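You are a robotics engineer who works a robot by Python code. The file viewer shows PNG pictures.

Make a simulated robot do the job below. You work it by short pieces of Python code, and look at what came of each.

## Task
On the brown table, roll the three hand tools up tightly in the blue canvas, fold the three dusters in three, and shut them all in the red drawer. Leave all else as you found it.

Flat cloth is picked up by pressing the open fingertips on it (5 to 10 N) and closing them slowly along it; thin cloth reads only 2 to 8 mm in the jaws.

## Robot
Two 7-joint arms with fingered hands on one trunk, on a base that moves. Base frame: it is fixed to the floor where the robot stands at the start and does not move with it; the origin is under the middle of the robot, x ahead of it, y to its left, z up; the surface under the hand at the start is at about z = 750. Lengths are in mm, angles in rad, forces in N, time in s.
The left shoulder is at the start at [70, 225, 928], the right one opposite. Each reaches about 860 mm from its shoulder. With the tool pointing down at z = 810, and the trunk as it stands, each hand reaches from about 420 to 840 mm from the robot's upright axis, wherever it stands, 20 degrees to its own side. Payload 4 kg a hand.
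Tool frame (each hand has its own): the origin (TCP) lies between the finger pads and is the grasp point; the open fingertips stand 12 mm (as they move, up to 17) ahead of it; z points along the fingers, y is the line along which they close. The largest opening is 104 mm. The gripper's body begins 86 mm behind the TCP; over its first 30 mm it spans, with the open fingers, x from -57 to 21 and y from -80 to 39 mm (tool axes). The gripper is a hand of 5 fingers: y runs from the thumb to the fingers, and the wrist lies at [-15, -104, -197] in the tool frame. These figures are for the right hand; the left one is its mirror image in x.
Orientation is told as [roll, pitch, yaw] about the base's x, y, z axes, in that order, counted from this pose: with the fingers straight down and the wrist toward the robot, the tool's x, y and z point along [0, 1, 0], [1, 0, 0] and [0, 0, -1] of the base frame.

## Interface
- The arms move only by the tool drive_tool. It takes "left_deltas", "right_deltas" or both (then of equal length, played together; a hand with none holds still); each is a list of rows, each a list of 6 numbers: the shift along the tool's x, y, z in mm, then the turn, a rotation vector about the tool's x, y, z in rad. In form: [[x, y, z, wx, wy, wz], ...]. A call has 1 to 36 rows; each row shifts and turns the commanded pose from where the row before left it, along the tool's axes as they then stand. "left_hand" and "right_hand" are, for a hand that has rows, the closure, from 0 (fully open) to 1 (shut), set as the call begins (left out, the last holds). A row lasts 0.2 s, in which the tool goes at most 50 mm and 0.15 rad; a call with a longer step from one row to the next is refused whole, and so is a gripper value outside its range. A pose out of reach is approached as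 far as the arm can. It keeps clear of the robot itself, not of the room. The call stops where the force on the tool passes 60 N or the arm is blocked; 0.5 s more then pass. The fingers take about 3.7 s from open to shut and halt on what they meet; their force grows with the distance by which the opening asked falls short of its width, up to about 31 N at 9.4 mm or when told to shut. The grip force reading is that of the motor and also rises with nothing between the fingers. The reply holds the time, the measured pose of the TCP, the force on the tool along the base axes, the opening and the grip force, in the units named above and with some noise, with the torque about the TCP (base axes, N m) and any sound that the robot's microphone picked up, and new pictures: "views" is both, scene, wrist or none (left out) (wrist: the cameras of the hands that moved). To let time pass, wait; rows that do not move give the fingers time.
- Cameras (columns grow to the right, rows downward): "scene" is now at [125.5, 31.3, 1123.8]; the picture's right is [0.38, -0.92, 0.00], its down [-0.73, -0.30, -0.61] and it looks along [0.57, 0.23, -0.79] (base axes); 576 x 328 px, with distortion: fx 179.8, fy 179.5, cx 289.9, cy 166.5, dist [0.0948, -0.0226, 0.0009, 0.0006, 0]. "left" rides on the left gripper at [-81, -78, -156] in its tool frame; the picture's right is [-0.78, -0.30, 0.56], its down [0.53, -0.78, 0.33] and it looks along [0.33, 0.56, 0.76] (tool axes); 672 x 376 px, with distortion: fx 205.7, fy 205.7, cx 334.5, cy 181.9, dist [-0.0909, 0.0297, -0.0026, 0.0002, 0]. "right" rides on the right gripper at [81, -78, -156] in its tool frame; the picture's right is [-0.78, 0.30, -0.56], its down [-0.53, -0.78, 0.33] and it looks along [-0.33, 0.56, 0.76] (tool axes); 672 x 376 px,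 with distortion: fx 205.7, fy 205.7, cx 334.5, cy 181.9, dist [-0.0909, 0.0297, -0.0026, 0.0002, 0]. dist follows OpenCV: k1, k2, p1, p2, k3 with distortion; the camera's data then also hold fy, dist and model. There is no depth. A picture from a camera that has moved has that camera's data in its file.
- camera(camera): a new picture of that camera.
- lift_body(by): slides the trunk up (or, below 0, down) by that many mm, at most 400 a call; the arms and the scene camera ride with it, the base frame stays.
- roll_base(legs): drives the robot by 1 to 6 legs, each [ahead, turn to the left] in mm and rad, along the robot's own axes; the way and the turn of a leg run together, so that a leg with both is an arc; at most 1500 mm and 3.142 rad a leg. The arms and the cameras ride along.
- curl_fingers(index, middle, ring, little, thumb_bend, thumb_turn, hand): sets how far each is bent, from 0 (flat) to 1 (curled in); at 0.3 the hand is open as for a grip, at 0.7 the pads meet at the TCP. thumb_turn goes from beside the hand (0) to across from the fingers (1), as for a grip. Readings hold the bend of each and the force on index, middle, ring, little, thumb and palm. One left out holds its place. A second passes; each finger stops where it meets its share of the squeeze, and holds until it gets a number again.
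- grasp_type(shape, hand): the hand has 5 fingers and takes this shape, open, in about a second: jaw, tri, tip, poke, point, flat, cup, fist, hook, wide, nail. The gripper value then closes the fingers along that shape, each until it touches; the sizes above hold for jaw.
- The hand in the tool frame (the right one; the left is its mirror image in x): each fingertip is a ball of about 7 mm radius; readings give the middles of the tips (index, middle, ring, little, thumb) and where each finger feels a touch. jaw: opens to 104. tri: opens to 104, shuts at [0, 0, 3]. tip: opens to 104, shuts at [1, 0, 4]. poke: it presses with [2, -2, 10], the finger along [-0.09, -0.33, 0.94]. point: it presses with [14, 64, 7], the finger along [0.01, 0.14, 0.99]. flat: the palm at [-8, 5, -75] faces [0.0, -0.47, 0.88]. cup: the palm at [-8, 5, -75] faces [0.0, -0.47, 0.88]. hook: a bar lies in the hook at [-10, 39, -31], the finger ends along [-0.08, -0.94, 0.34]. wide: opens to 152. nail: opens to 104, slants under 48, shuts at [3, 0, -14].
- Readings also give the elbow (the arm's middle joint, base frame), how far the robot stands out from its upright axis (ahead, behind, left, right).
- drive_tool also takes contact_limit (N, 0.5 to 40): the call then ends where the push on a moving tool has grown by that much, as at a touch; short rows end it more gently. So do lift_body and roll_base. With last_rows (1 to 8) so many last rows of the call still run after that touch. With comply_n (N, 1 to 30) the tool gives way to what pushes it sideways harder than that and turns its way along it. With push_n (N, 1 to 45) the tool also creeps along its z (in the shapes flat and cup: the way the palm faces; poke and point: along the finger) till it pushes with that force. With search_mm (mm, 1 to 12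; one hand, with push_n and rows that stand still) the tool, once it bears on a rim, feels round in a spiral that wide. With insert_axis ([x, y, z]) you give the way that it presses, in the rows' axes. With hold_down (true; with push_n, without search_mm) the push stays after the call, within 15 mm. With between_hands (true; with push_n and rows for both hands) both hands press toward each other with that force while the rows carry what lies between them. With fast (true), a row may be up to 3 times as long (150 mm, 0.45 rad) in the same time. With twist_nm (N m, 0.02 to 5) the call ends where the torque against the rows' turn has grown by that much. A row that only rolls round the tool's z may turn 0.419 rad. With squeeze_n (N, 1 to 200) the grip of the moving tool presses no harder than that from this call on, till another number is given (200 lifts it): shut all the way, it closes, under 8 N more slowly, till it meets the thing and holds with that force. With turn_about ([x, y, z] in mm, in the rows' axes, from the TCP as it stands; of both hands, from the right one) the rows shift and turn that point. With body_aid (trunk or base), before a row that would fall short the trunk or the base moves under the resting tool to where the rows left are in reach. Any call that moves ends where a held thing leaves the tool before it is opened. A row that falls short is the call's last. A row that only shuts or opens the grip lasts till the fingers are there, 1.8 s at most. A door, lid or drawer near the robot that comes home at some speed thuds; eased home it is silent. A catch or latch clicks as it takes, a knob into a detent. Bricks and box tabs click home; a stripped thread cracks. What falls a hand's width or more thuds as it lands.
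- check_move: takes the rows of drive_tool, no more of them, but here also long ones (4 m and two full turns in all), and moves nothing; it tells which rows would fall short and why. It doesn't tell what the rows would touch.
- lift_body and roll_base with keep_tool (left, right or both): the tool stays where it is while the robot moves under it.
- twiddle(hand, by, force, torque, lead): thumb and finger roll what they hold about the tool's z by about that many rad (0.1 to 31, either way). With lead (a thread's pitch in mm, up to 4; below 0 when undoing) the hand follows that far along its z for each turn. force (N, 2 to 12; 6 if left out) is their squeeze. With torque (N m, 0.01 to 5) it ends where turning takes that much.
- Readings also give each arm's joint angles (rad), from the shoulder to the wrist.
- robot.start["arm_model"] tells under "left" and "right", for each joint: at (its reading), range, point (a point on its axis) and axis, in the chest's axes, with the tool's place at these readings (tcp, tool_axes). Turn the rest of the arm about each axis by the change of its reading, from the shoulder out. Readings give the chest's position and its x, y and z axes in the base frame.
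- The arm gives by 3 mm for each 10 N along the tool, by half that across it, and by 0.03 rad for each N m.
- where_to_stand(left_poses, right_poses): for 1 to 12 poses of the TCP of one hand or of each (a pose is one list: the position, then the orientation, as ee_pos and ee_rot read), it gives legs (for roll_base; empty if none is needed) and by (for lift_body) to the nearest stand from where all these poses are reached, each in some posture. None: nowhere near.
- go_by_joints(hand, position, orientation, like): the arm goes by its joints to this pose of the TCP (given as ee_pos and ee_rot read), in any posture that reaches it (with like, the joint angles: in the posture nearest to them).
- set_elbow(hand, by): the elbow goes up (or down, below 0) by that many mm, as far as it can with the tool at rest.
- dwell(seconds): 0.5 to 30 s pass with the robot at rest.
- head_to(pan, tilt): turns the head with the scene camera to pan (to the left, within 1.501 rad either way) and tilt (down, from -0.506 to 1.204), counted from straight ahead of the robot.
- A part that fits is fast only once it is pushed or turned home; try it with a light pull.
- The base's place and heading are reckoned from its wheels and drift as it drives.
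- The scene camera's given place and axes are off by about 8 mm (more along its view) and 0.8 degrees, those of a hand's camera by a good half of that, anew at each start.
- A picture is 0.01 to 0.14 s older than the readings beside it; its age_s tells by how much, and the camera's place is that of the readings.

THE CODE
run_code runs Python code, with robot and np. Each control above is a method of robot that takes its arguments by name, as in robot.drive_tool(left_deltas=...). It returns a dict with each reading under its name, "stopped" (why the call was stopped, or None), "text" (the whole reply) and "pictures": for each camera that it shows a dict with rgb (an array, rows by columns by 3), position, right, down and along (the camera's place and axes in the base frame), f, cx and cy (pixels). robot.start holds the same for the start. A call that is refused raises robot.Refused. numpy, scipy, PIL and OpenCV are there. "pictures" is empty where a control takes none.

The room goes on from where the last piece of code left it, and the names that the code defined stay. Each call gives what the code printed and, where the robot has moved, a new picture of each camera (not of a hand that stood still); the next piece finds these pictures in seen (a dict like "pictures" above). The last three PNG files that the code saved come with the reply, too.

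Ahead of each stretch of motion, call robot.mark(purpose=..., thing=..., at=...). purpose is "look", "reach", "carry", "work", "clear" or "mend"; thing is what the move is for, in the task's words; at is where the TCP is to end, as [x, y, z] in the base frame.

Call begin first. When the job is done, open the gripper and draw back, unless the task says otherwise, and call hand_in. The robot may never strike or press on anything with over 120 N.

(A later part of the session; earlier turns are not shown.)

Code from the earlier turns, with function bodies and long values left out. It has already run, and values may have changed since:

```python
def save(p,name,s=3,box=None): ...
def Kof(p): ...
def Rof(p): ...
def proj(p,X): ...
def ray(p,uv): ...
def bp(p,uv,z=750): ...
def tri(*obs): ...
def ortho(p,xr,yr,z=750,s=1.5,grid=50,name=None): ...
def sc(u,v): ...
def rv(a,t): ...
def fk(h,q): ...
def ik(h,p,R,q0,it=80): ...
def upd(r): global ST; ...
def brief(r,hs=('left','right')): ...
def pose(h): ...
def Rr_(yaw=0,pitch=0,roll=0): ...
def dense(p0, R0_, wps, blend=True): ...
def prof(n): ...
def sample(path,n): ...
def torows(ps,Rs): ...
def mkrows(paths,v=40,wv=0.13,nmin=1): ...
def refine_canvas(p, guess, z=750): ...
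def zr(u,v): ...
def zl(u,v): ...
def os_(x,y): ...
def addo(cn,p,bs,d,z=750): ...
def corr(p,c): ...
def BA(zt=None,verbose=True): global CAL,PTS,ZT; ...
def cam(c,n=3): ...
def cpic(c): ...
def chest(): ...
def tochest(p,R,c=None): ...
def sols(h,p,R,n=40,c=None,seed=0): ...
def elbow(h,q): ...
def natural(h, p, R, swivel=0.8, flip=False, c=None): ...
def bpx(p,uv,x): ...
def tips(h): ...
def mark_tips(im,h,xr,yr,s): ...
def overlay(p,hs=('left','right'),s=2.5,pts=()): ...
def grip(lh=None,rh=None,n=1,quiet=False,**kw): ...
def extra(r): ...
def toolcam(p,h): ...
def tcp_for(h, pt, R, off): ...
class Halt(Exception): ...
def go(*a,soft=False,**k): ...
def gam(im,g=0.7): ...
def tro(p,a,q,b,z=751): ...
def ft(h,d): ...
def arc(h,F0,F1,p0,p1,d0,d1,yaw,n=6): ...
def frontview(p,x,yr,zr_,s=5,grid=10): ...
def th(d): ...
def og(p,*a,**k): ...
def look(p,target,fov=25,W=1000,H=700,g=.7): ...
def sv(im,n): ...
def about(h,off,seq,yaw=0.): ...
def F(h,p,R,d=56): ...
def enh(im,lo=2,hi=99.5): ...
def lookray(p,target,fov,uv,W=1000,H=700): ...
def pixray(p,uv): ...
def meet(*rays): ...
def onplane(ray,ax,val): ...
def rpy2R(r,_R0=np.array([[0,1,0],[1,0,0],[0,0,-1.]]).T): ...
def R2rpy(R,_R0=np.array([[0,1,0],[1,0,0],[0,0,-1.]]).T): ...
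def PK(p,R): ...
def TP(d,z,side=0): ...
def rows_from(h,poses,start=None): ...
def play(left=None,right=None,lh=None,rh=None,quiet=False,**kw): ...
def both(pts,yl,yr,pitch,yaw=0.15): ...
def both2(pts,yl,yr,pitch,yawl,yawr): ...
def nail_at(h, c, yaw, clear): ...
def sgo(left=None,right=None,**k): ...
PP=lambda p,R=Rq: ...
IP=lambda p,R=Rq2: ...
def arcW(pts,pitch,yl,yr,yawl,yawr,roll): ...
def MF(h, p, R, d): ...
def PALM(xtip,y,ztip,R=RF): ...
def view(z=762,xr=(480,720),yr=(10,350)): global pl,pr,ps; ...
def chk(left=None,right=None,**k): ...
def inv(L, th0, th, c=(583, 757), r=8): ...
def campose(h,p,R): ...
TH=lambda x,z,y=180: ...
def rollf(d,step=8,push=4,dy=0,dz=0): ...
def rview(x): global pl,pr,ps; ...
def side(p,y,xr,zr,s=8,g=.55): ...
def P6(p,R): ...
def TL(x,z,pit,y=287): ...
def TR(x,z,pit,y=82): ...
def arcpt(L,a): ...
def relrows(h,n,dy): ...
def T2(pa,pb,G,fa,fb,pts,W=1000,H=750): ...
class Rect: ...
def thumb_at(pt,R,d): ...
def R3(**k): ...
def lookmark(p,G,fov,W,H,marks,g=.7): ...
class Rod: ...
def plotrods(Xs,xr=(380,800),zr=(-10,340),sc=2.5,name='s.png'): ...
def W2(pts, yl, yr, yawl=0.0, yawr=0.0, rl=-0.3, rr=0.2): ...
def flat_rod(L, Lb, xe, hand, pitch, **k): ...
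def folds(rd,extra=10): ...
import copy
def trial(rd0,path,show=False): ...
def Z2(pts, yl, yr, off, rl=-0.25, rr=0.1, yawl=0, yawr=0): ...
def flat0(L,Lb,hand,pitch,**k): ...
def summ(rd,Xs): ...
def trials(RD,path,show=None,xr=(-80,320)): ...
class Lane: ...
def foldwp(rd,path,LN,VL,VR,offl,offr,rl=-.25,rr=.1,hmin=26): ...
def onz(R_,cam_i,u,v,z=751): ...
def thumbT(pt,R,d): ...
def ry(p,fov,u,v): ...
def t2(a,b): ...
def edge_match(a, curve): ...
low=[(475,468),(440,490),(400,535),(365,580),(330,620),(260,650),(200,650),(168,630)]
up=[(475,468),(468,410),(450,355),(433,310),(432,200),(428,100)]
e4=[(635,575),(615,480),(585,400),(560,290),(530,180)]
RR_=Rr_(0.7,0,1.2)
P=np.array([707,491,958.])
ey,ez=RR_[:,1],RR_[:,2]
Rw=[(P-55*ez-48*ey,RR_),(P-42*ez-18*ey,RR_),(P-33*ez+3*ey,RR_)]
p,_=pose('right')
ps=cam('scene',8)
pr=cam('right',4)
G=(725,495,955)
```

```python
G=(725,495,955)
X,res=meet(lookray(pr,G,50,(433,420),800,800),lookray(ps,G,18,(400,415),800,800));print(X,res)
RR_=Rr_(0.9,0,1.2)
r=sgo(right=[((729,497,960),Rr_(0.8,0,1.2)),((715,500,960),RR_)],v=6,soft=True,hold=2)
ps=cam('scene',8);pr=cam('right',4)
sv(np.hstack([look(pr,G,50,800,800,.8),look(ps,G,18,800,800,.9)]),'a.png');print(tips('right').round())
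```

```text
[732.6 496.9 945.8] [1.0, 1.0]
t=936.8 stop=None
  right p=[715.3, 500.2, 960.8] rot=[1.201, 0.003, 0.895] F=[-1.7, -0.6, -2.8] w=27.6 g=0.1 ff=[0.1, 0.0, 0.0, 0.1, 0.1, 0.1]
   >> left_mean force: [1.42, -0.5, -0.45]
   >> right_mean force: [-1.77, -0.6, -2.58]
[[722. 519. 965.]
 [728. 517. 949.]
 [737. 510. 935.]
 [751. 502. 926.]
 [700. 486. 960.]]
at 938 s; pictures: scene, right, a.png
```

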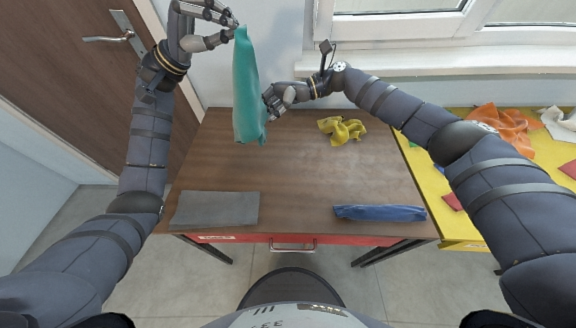

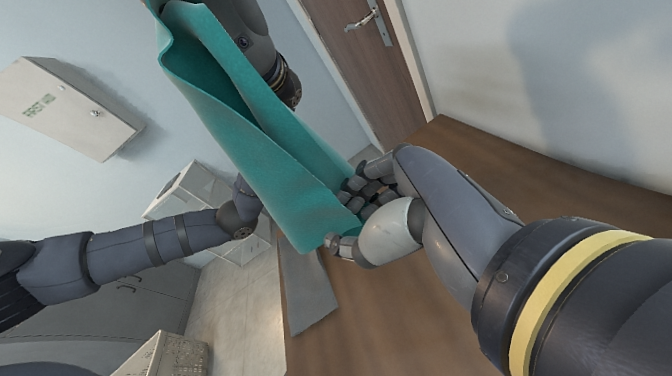

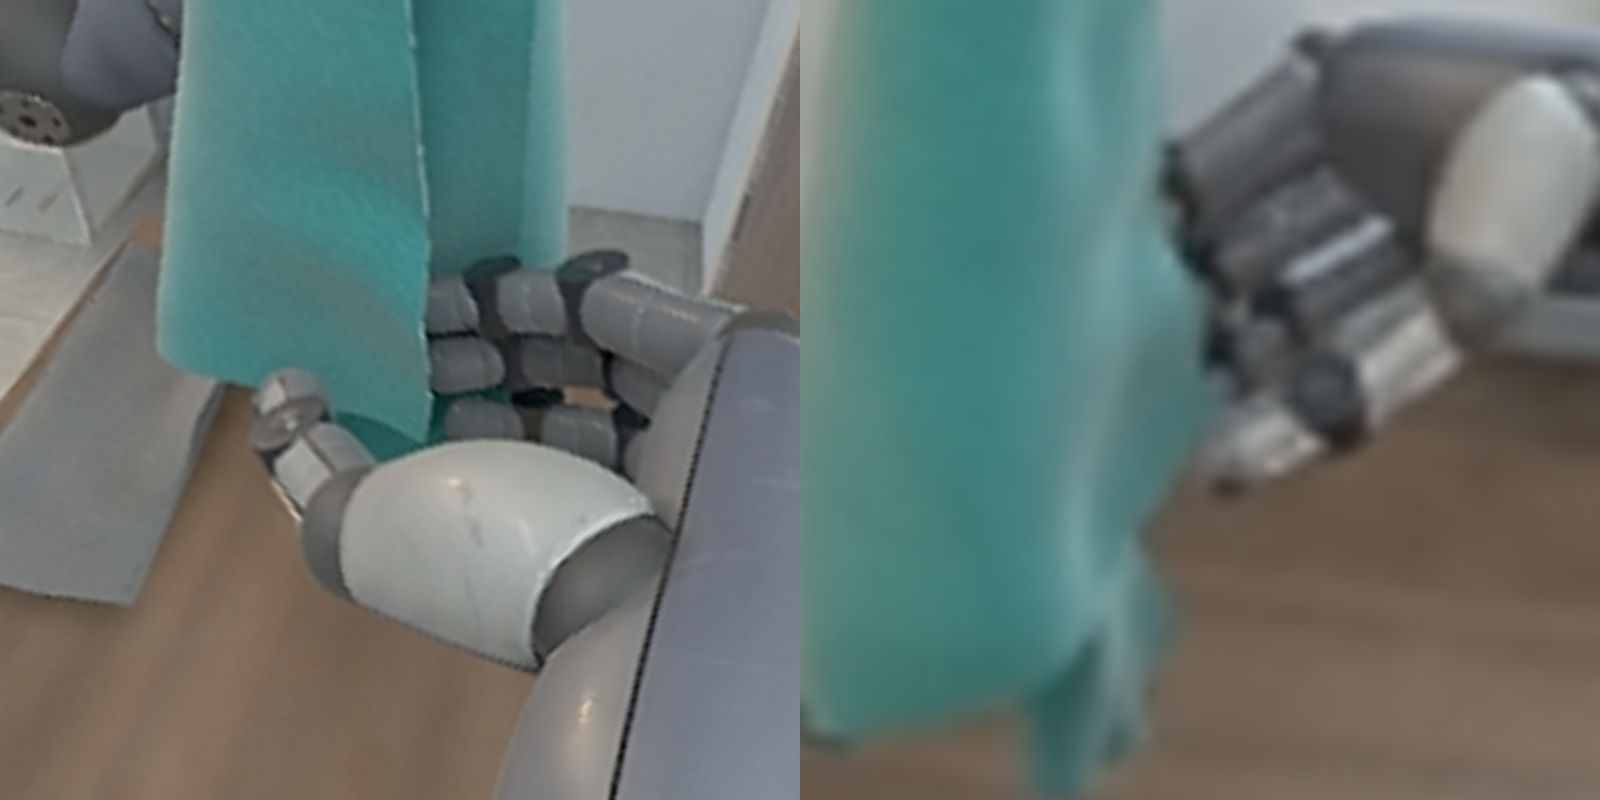

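```python
r=play(right=[((717,499.5,960),RR_)]+[((718,499,960),RR_)]*5,rh=1.0,squeeze_n=20)
ps=cam('scene',4);pr=cam('right',3)
sv(np.hstack([look(pr,G,50,800,800,.8),look(ps,G,18,800,800,.9)]),'a.png');print(np.linalg.norm(pose('left')[0]-pose('right')[0]))
```

```text
t=939.4 stop=None
  right p=[717.7, 499.4, 960.0] rot=[1.201, 0.003, 0.895] F=[-1.9, 0.0, -0.4] w=0.0 g=14.5 ff=[0.0, 0.1, 0.1, 0.1, 0.0, 0.1]
   >> left_mean force: [1.39, -0.5, -0.45]
   >> right_mean force: [-1.85, 0.05, -0.45]
192.37268517125813
at 941 s; pictures: scene, right, a.png
```

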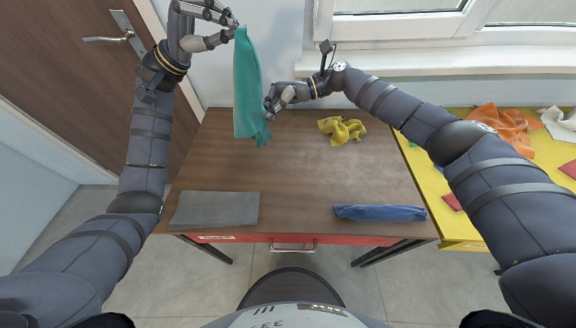

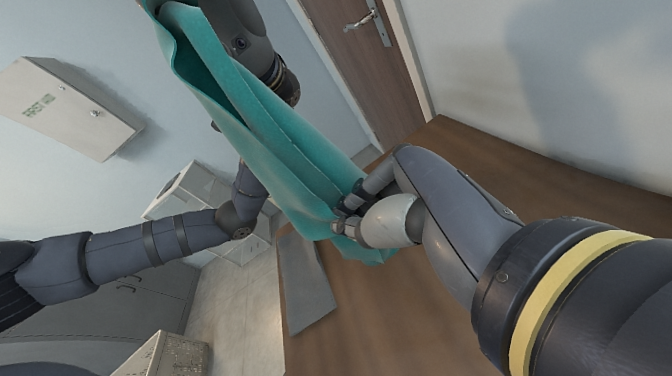

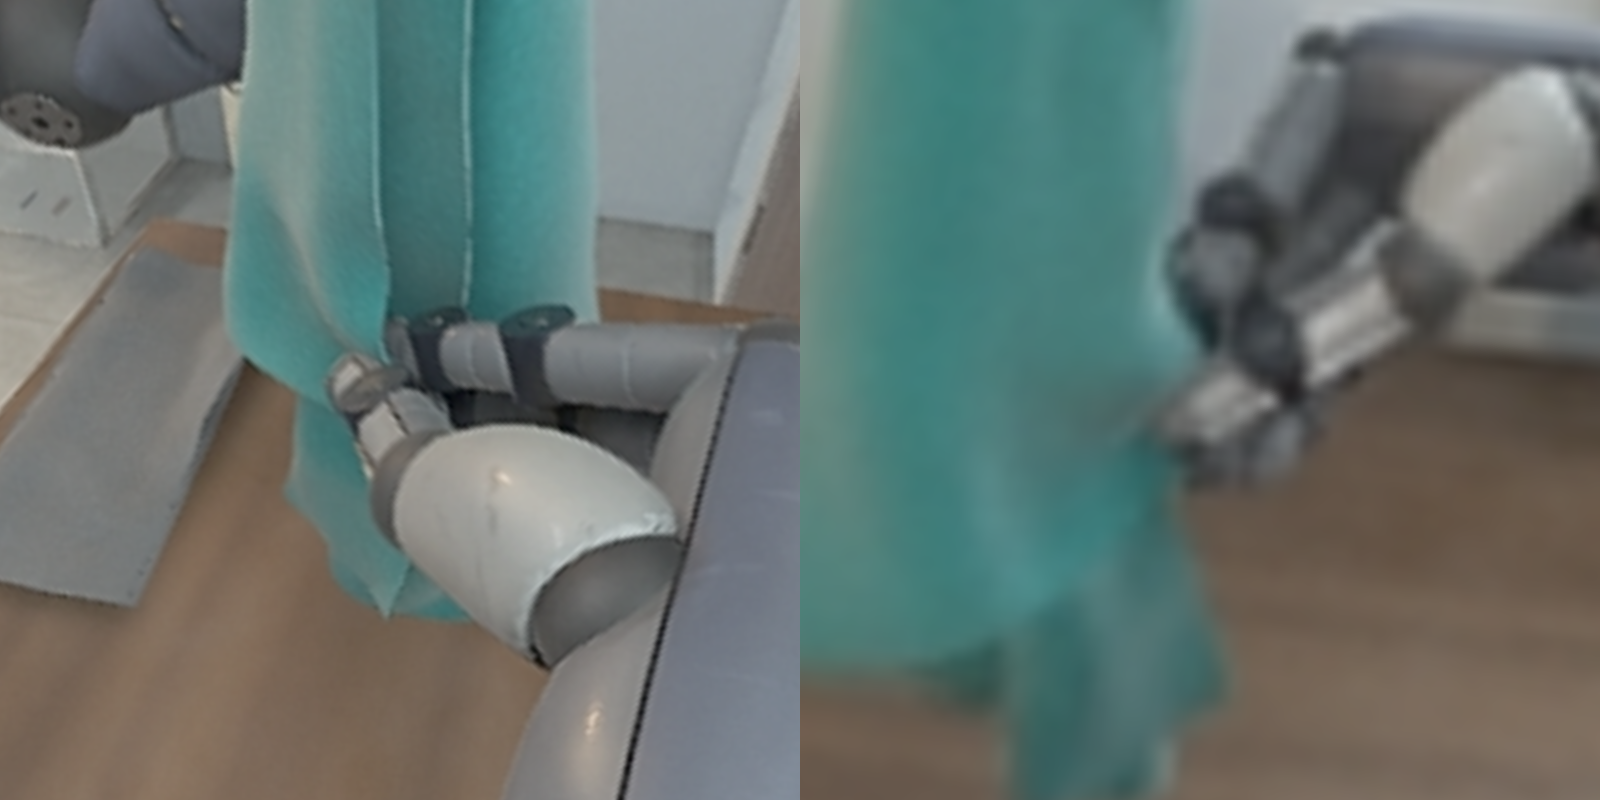

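```python
robot.mark(purpose='work',thing='teal duster: spread it between the hands',at=[720,600,1105])
Lw=[((720,565,1140),Rr_(-1.0,-0.9,0.1)),((720,600,1105),Rr_(0,-0.2,-0.15))]
Rw=[((715,455,1000),Rr_(0.55,-0.05,1.0)),((720,402,1105),Rr_(0,-0.2,0.3))]
r=sgo(left=Lw,right=Rw,v=22,wv=0.12,soft=True,hold=4,lh=1.0,rh=1.0,squeeze_n=18)
pl=cam('left',3);pr=cam('right',3);ps=cam('scene',5)
G=(720,500,960)
sv(np.hstack([look(pl,G,85,700,800,.8),look(pr,G,85,700,800,.8)]),'a.png');sv(look(ps,G,50,900,1000,.8),'b.png')
```

```text
t=946.1 stop=None
  left p=[720.0, 599.7, 1105.0] rot=[-0.147, -0.204, 0.0] F=[0.5, -0.3, 0.2] w=0.0 g=18.2 ff=[0.1, 0.0, 0.0, 0.0, 0.0, 0.0]
  right p=[719.9, 400.7, 1104.7] rot=[0.302, -0.202, 0.007] F=[-1.2, -2.4, -1.6] w=0.0 g=18.1 ff=[0.1, 0.0, 0.0, 0.0, 0.0, 0.1]
   >> left_mean force: [0.57, -0.16, 0.06]
   >> right_mean force: [-1.09, -2.05, -1.45]
at 948 s; pictures: scene, right, left, a.png, b.png
```

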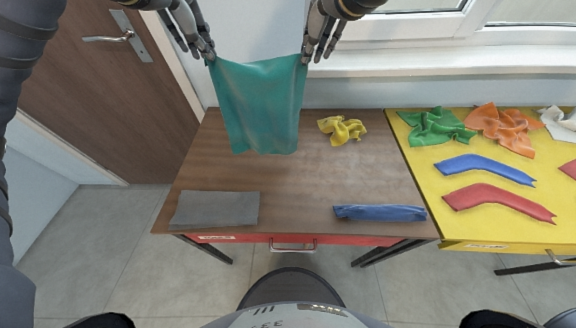

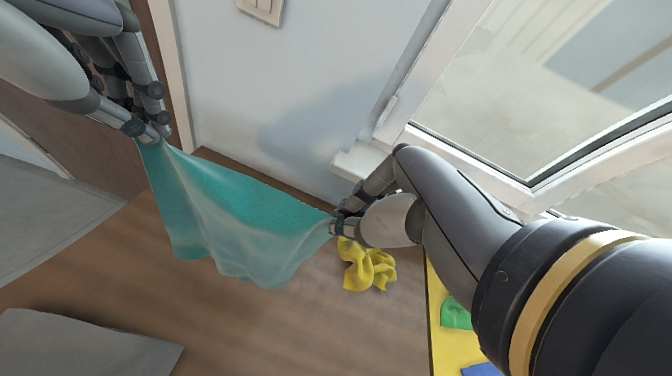

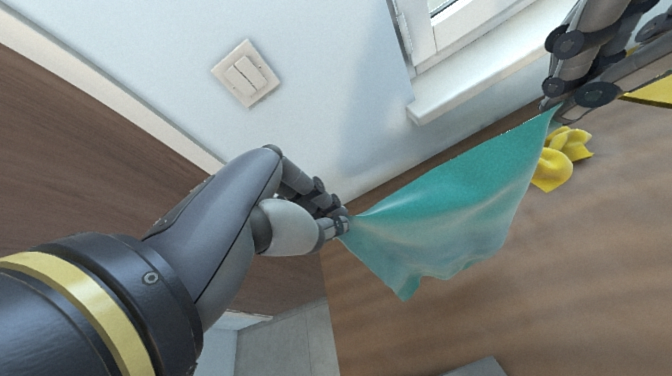

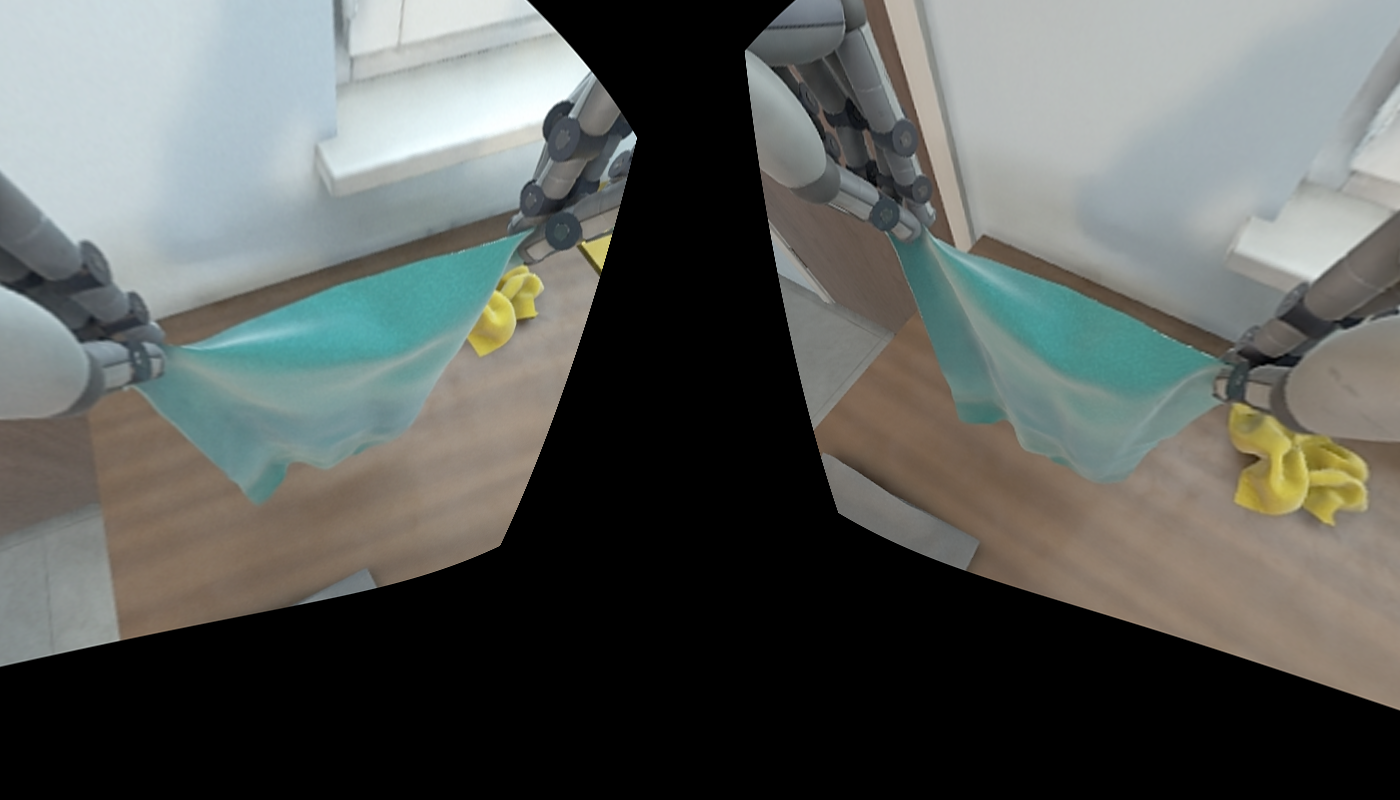

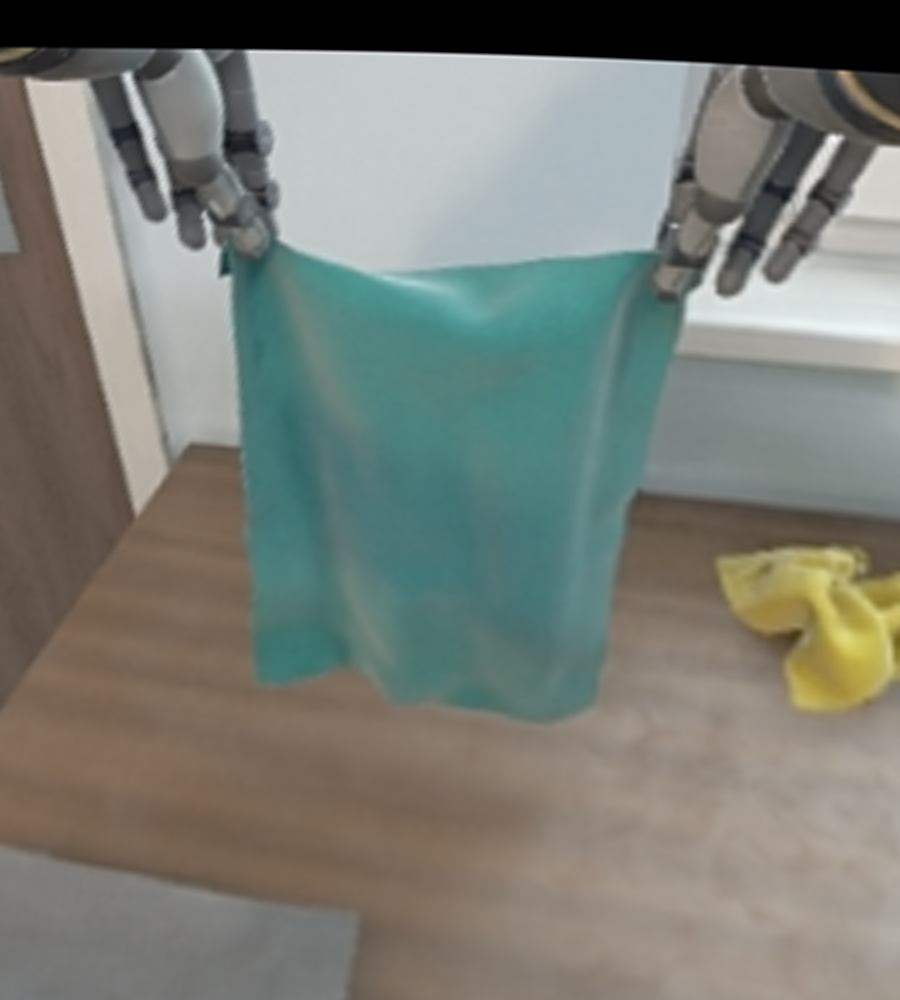

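```python
YL,YR=606,397
print(chk(**W2([(900,345,-.3),(875,300,-.3),(790,245,-.3),(670,165,-.2),(545,195,0)],YL,YR,rl=-.15,rr=.3)))
robot.mark(purpose='carry',thing='teal duster',at=[895,606,1095])
r=sgo(**W2([(895,345,-.3)],YL,YR,rl=-.15,rr=.3),v=22,soft=True,hold=4)
pl=cam('left',3);pr=cam('right',3);ps=cam('scene',6)
RB=Rect(pl,pr,(895,500,800),340,g=.8);RB.show('a.png');sv(look(ps,(895,500,950),40,900,1000,.8),'b.png')
```

```text
left hand would fall short: row 25, 26, 27 (row 25: joint 4 at its end (1 is at the shoulder); short by 19.0 mm and 0.017 rad; the last pose is in reach with the trunk moved by -100.0 mm; with body_aid the robot looks for a place from which the rows are in rea
t=950.7 stop=None
  left p=[895.1, 606.1, 1095.2] rot=[-0.155, -0.299, 0.0] F=[0.6, -0.2, -0.5] w=0.0 g=18.6 ff=[0.0, 0.0, 0.1, 0.0, 0.0, 0.0]
  right p=[894.7, 397.2, 1094.3] rot=[0.3, -0.304, 0.0] F=[-2.4, 0.1, -2.2] w=0.0 g=17.6 ff=[0.0, 0.1, 0.1, 0.1, 0.0, 0.1]
   >> left_mean force: [0.68, -0.28, -0.41]
   >> right_mean force: [-2.48, -0.37, -1.79]
at 953 s; pictures: scene, right, left, a.png, b.png
```

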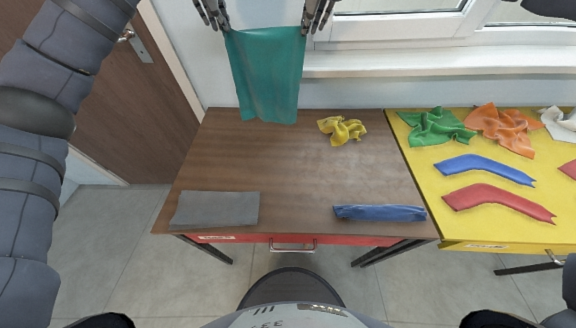

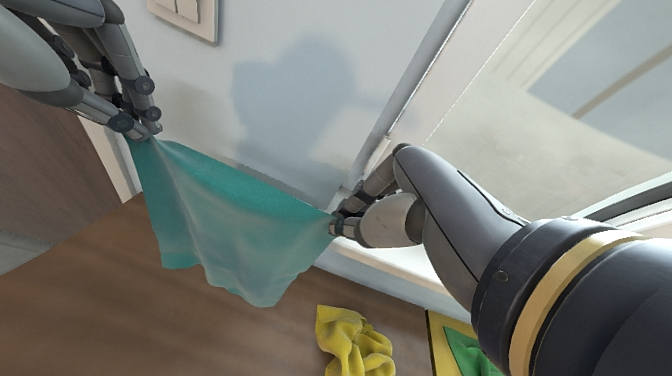

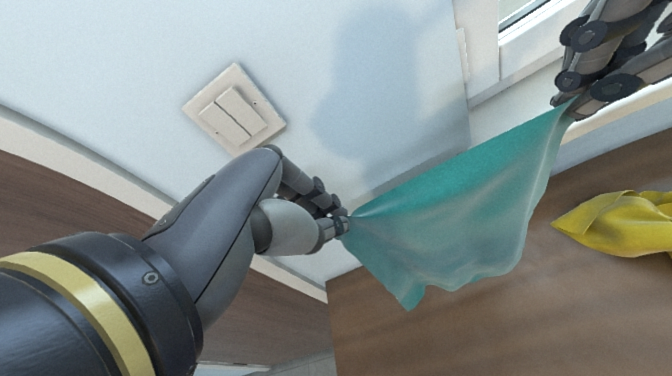

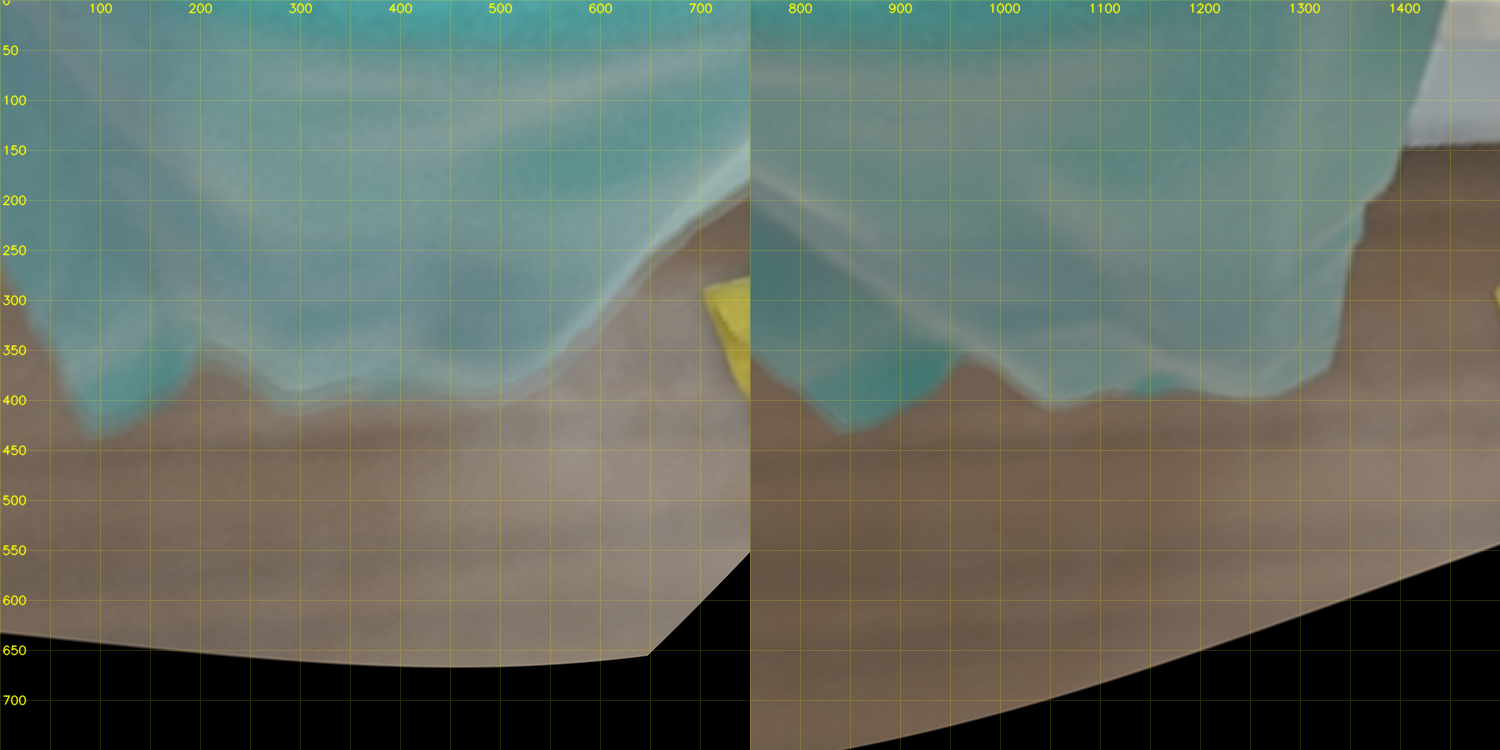

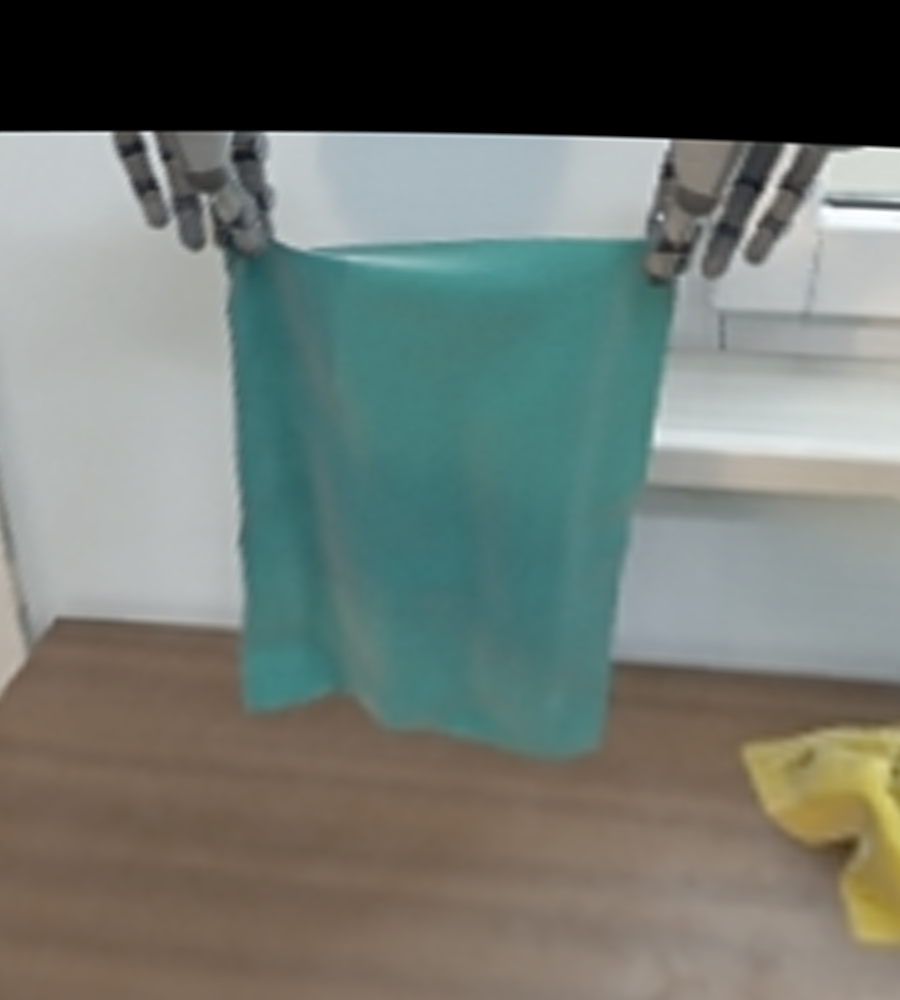

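```python
def rray(R_,i,u,v):
    p=(R_.pa,R_.pb)[i];d=R_.pt(u-(R_.W if i else 0),v)-p['position'];return p['position'],d/np.linalg.norm(d)
S=lambda uv: lookray(ps,(895,500,950),40,uv,900,1000)
print('BL',meet(rray(RB,0,90,432),rray(RB,1,843,432),S((247,712))))
print('v1',meet(rray(RB,0,205,352),rray(RB,1,965,353),S((342,692))))
print('r1',meet(rray(RB,0,295,405),rray(RB,1,1052,408),S((395,730))))
print('BR',meet(rray(RB,1,1328,368),S((598,748))))
```

```text
BL (array([880. , 624.7, 799.5]), [3.0, 1.8, 1.7])
v1 (array([914.3, 573.5, 793.3]), [2.5, 0.9, 2.1])
r1 (array([886.1, 534.9, 790.3]), [2.1, 1.1, 2.2])
BR (array([895.7, 408.1, 782.4]), [1.1, 1.1])
at 953 s; pictures: none, as the robot has not moved
```

```python
LN=Lane(0,0,0.)
rd=Rod(312,14,895,345)
path=[(880,320,-.3),(825,292,-.3),(735,235,-.3),(640,160,-.3)]
YL,YR=606,395.5
A,Xs=foldwp(rd,path,LN,YL,YR,17,0,rl=-.15,rr=.3);print([X[-1].round() for X in Xs])
robot.mark(purpose='work',thing='teal duster: lay down the first third',at=list(A['left'][-1][0].round()))
r=sgo(**A,v=22,soft=True,hold=2)
pl=cam('left',3);pr=cam('right',3);ps=cam('scene',4)
sv(np.hstack([og(pl,(620,920),(340,660),751,2.2,20),og(pr,(620,920),(340,660),751,2.2,20)]),'o.png')
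```

```text
[array([880.,   8.]), array([870.,   1.]), array([863.,   1.]), array([853.,   1.])]
t=957.3 stop=None
  left p=[643.8, 605.9, 893.6] rot=[-0.147, -0.3, -0.003] F=[1.7, -1.6, -0.2] w=0.0 g=17.6 ff=[0.0, 0.1, 0.1, 0.0, 0.0, 0.0]
  right p=[639.0, 396.6, 910.9] rot=[0.3, -0.297, -0.002] F=[-0.1, -0.3, -1.3] w=0.0 g=18.1 ff=[0.1, 0.0, 0.0, 0.0, 0.0, 0.0]
   >> left_mean force: [1.64, -1.63, 0.17]
   >> right_mean force: [-0.47, -0.1, -1.25]
at 957 s; pictures: scene, right, left, o.png
```

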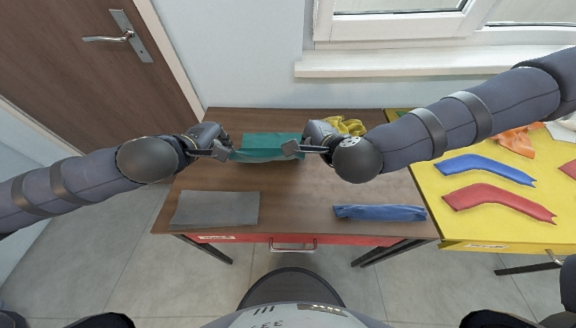

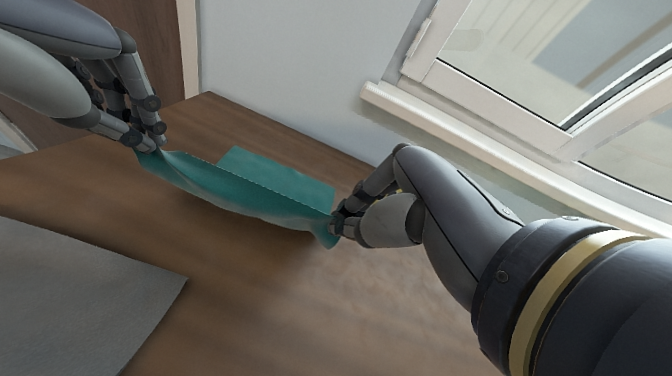

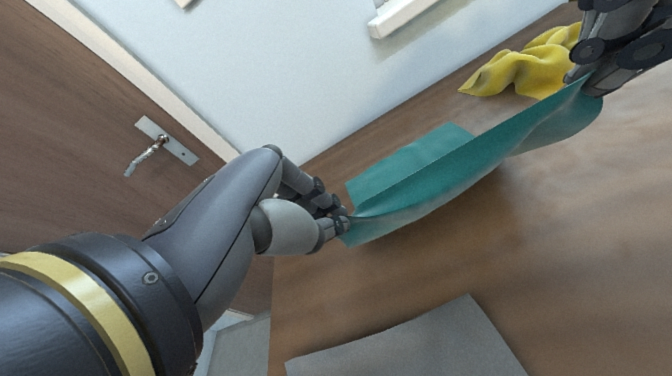

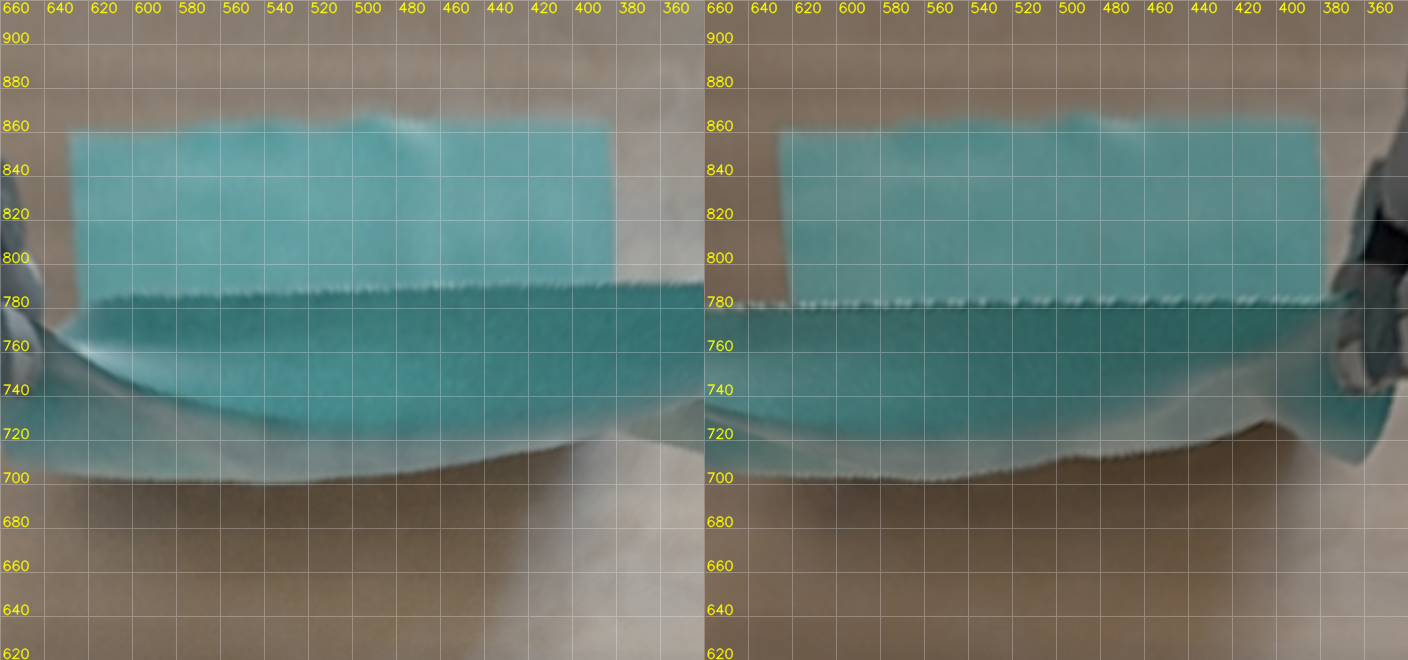

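```python
def sil(X,c):
    o=c['position'];t=(751-o[2])/(750+X[:,1]-o[2]);return (o[0]+(X[:,0]-o[0])*t).min()
def summ2(rd,Xs=None):
    X=rd.X[::-1];dx=np.diff(X[:,0]);out=[]
    for i in range(1,len(dx)):
        if dx[i]*dx[i-1]<0: out.append((round(i*rd.ds),int(round(X[i,0]))))
    return 'edge %.0f'%X[0,0],out
RD={}
for Lb in (11,15):
  for mu in (.45,.7,1.0):
    r0=Rod(313,Lb,895,345,mu=mu,mus=.7);r0.run([(880,320,-.3),(835,292,-.3),(735,235,-.3),(639,161,-.3)],4.);RD[(Lb,mu)]=r0
    print(Lb,mu,r0.X[-1].round(),round(sil(r0.X,pl)))
path=[(580,185,-.1),(572,190,0),(600,170,0),(680,150,0),(750,125,0),(762,108,0),(740,92,-.1),(700,62,-.3),(668,38,-.45),(652,22,-.5)]
for k,r0 in RD.items():
    rd=copy.deepcopy(r0);Xs=rd.run(path[:2],4.);e=rd.X[-1,0];Xs+=rd.run(path[2:],4.);print(k,round(e),summ2(rd))
plotrods(Xs,xr=(540,900),zr=(-10,220),sc=3)
print(chk(**W2([(580,170,-.1),(572,173,0.05)],YL,YR,rl=-.15,rr=.3)))
```

```text
11 0.45 [852.   1.] 709
11 0.7 [861.   1.] 723
11 1.0 [867.   1.] 732
15 0.45 [852.   1.] 710
15 0.7 [861.   1.] 723
15 1.0 [867.   1.] 733
(11, 0.45) 758 ('edge 758', [(114, 645), (219, 738)])
(11, 0.7) 767 ('edge 767', [(119, 649), (219, 739)])
(11, 1.0) 774 ('edge 774', [(124, 652), (219, 739)])
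(15, 0.45) 758 ('edge 758', [(114, 646), (219, 738)])
(15, 0.7) 768 ('edge 767', [(119, 651), (214, 739)])
(15, 1.0) 774 ('edge 774', [(124, 655), (214, 740)])
left hand would fall short: row 2 (row 2: joint 4 at its end (1 is at the shoulder); short by 40.0 mm and 0.122 rad; another posture of the arm reaches the last pose; with body_aid the robot looks for a place from which the rows are in reach)
at 957 s; pictures: scene, s.png
```

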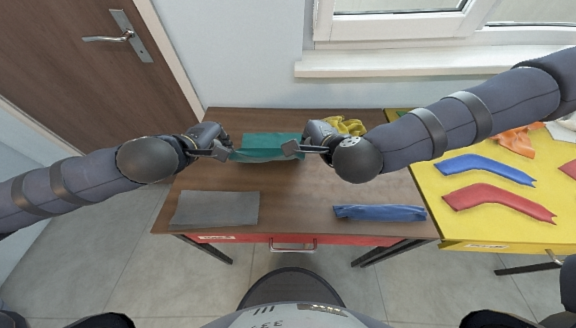

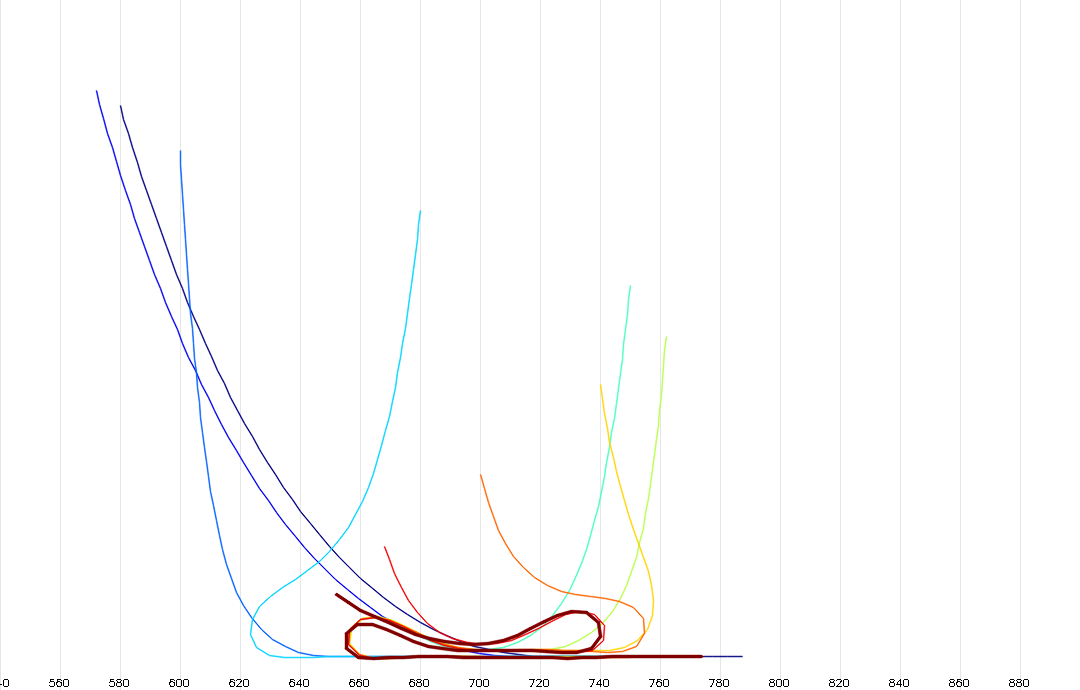

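```python
robot.mark(purpose='work',thing='teal duster: draw it nearer',at=[570,606,925])
r=upd(robot.lift_body(by=-100,keep_tool='both'));brief(r,['left','right'])
for x,h in ((590,185),(570,190),(555,195)):
    print(x,chk(**W2([(x,h-15,-.1)],YL,YR,rl=-.15,rr=.3))[:150])
```

```text
t=959.5 stop=None
  left p=[644.2, 606.4, 894.1] rot=[-0.147, -0.298, -0.003] F=[0.3, -0.5, -0.2] w=0.0 g=18.3 ff=[0.0, 0.0, 0.0, 0.0, 0.0, 0.1]
  right p=[639.4, 396.9, 911.4] rot=[0.3, -0.295, -0.002] F=[-0.1, 1.9, -0.7] w=0.0 g=17.8 ff=[0.0, 0.1, 0.0, 0.0, 0.0, 0.1]
590 every row is in reach
570 left hand would fall short: row 3 (row 3: joint 4 at its end (1 is at the shoulder); short by 11.0 mm and 0.017 rad; the last pose is in reach with th
555 left hand would fall short: row 2, 3, 4 (row 2: joint 4 at its end (1 is at the shoulder); short by 8.0 mm and 0.017 rad; the last pose is in reach wi
at 960 s; pictures: scene
```

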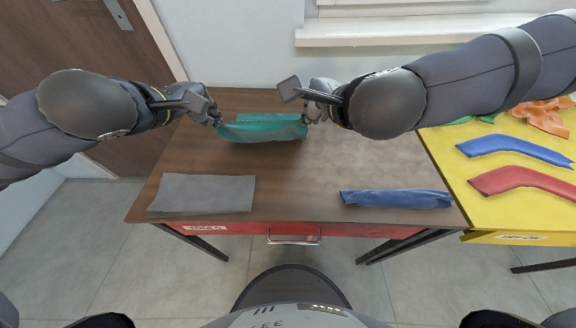

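```python
rd=copy.deepcopy(RD[(11,.7)])
A,Xs=foldwp(rd,[(600,185,-.1),(570,205,.1)],LN,YL,YR,17,0,rl=-.3,rr=.3);print(Xs[-1][-1],chk(**A))
robot.mark(purpose='work',thing='teal duster: draw it nearer',at=list(A['left'][-1][0].round()))
r=sgo(**A,v=16,soft=True,hold=2)
pl=cam('left',3);pr=cam('right',3);ps=cam('scene',6)
sv(np.hstack([og(pl,(560,860),(340,660),751,2.2,20),og(pr,(560,860),(340,660),751,2.2,20)]),'o.png')
sv(look(ps,(660,500,800),50,1100,800,.8),'b.png')
```

```text
[749.01688669   1.12589323] every row is in reach
t=961.7 stop=None
  left p=[573.6, 605.9, 937.2] rot=[-0.304, 0.092, 0.005] F=[1.4, -1.5, -1.0] w=0.0 g=18.5 ff=[0.0, 0.0, 0.0, 0.0, 0.1, 0.0]
  right p=[569.8, 395.3, 954.4] rot=[0.297, 0.098, 0.0] F=[-2.2, -2.2, -1.7] w=0.0 g=18.2 ff=[0.1, 0.1, 0.1, 0.1, 0.0, 0.0]
   >> left_mean force: [1.22, -1.51, -0.99]
   >> right_mean force: [-2.14, -1.47, -1.74]
at 962 s; pictures: scene, right, left, o.png, b.png
```

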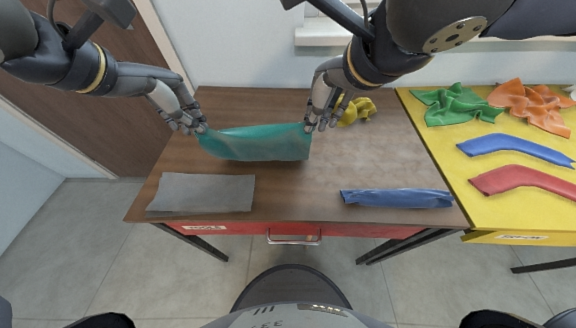

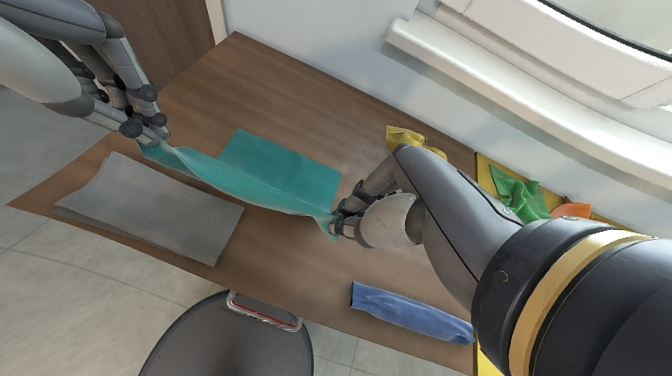

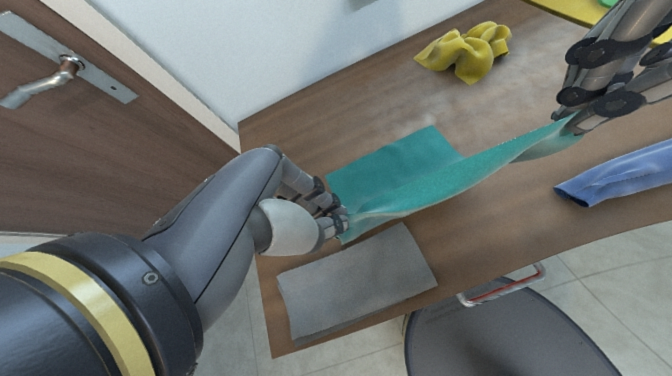

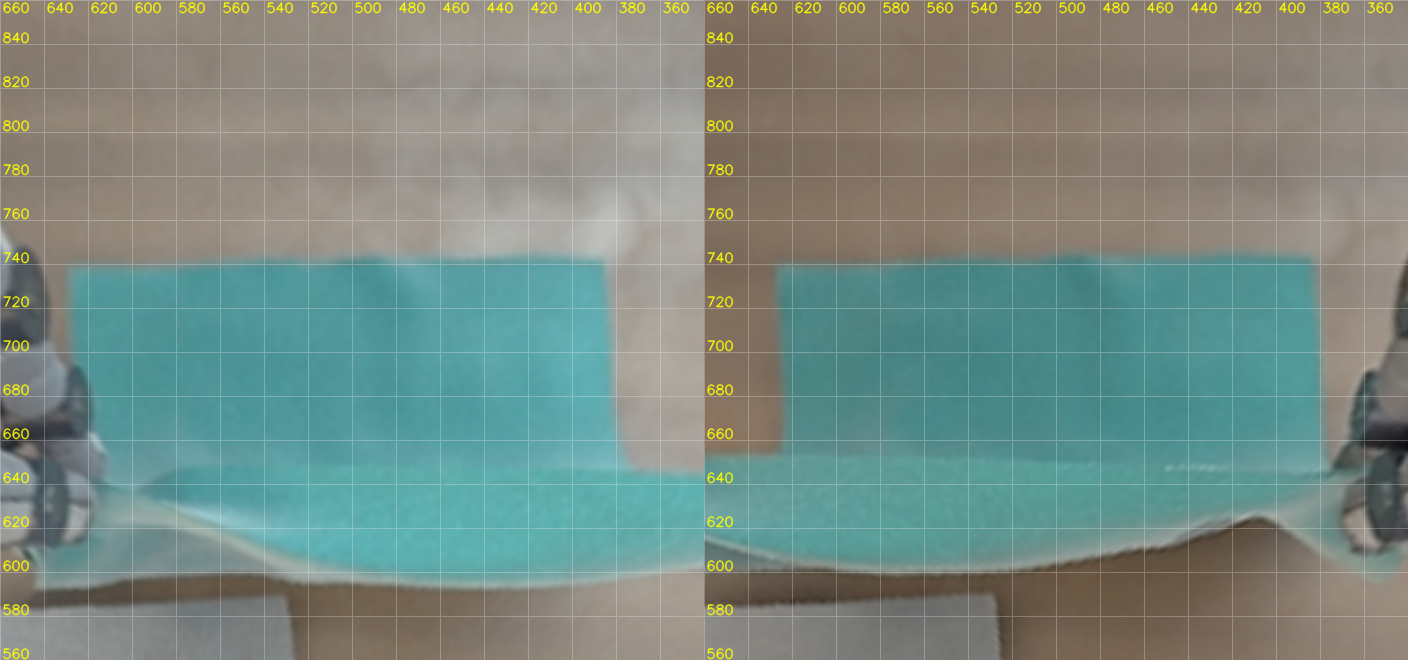

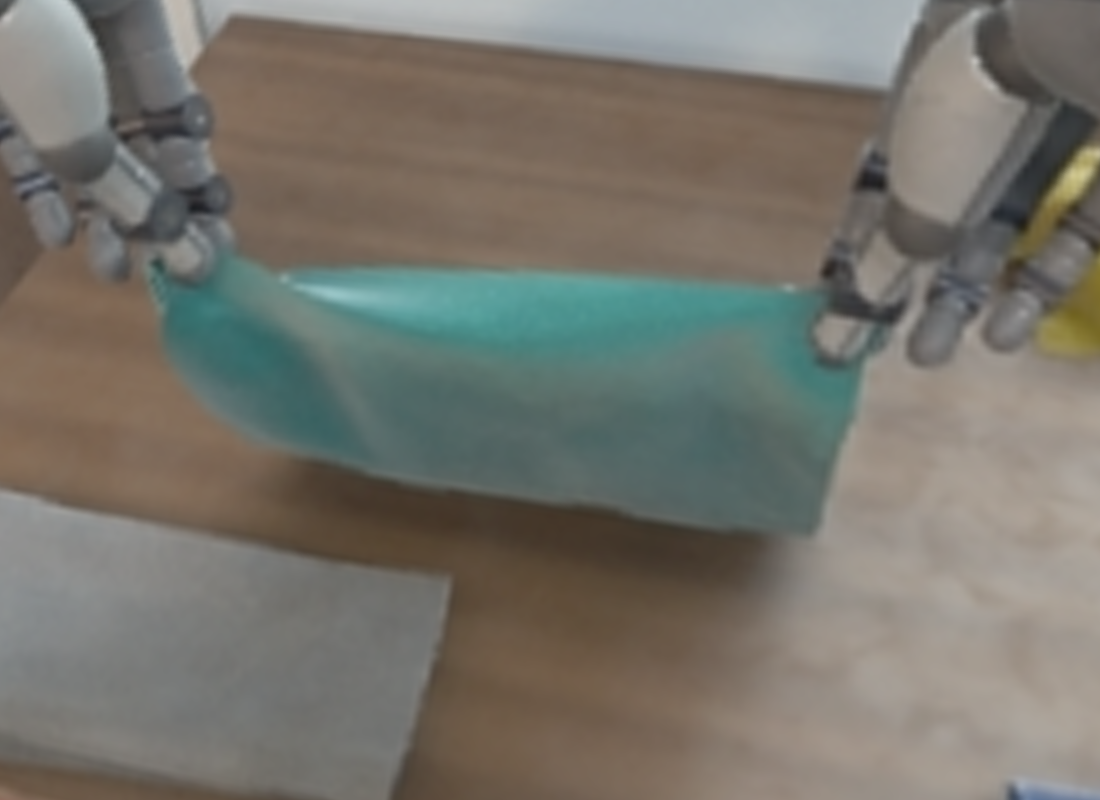

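```python
RD={}
for Lb,mu in ((10,.55),(13,.55),(17,.55)):
    r0=Rod(313,Lb,895,345,mu=mu,mus=.7);r0.run([(880,320,-.3),(835,292,-.3),(735,235,-.3),(639,161,-.3),(600,185,-.1),(570,205,.1)],4.);RD[Lb]=r0;print(r0.X[-1])
for rev in ((750,135),(758,130),(750,142)):
  path=[(615,190,.1),(690,165,.1),(rev[0],rev[1],.1),(rev[0]+5,rev[1]-17,.05),(742,100,-.05),(700,68,-.25),(668,42,-.4),(649,22,-.5)]
  for k,r0 in RD.items():
    rd=copy.deepcopy(r0);Xs=rd.run(path,4.);print(rev,k,summ2(rd))
    if k==13 and rev==(750,135): plotrods(Xs,xr=(540,900),zr=(-10,220),sc=3)
```

```text
[743.94772796   1.12590212]
[744.03429096   1.12589294]
[744.34303437   1.12589298]
(750, 135) 10 ('edge 744', [(104, 640), (214, 741)])
(750, 135) 13 ('edge 744', [(104, 642), (214, 740)])
(750, 135) 17 ('edge 744', [(104, 645), (209, 742)])
(758, 130) 10 ('edge 744', [(104, 641), (214, 741)])
(758, 130) 13 ('edge 744', [(104, 642), (209, 741)])
(758, 130) 17 ('edge 744', [(104, 645), (209, 742)])
(750, 142) 10 ('edge 743', [(104, 644), (209, 745)])
(750, 142) 13 ('edge 744', [(99, 646), (209, 744)])
(750, 142) 17 ('edge 744', [(99, 648), (204, 745)])
at 962 s; pictures: s.png
```

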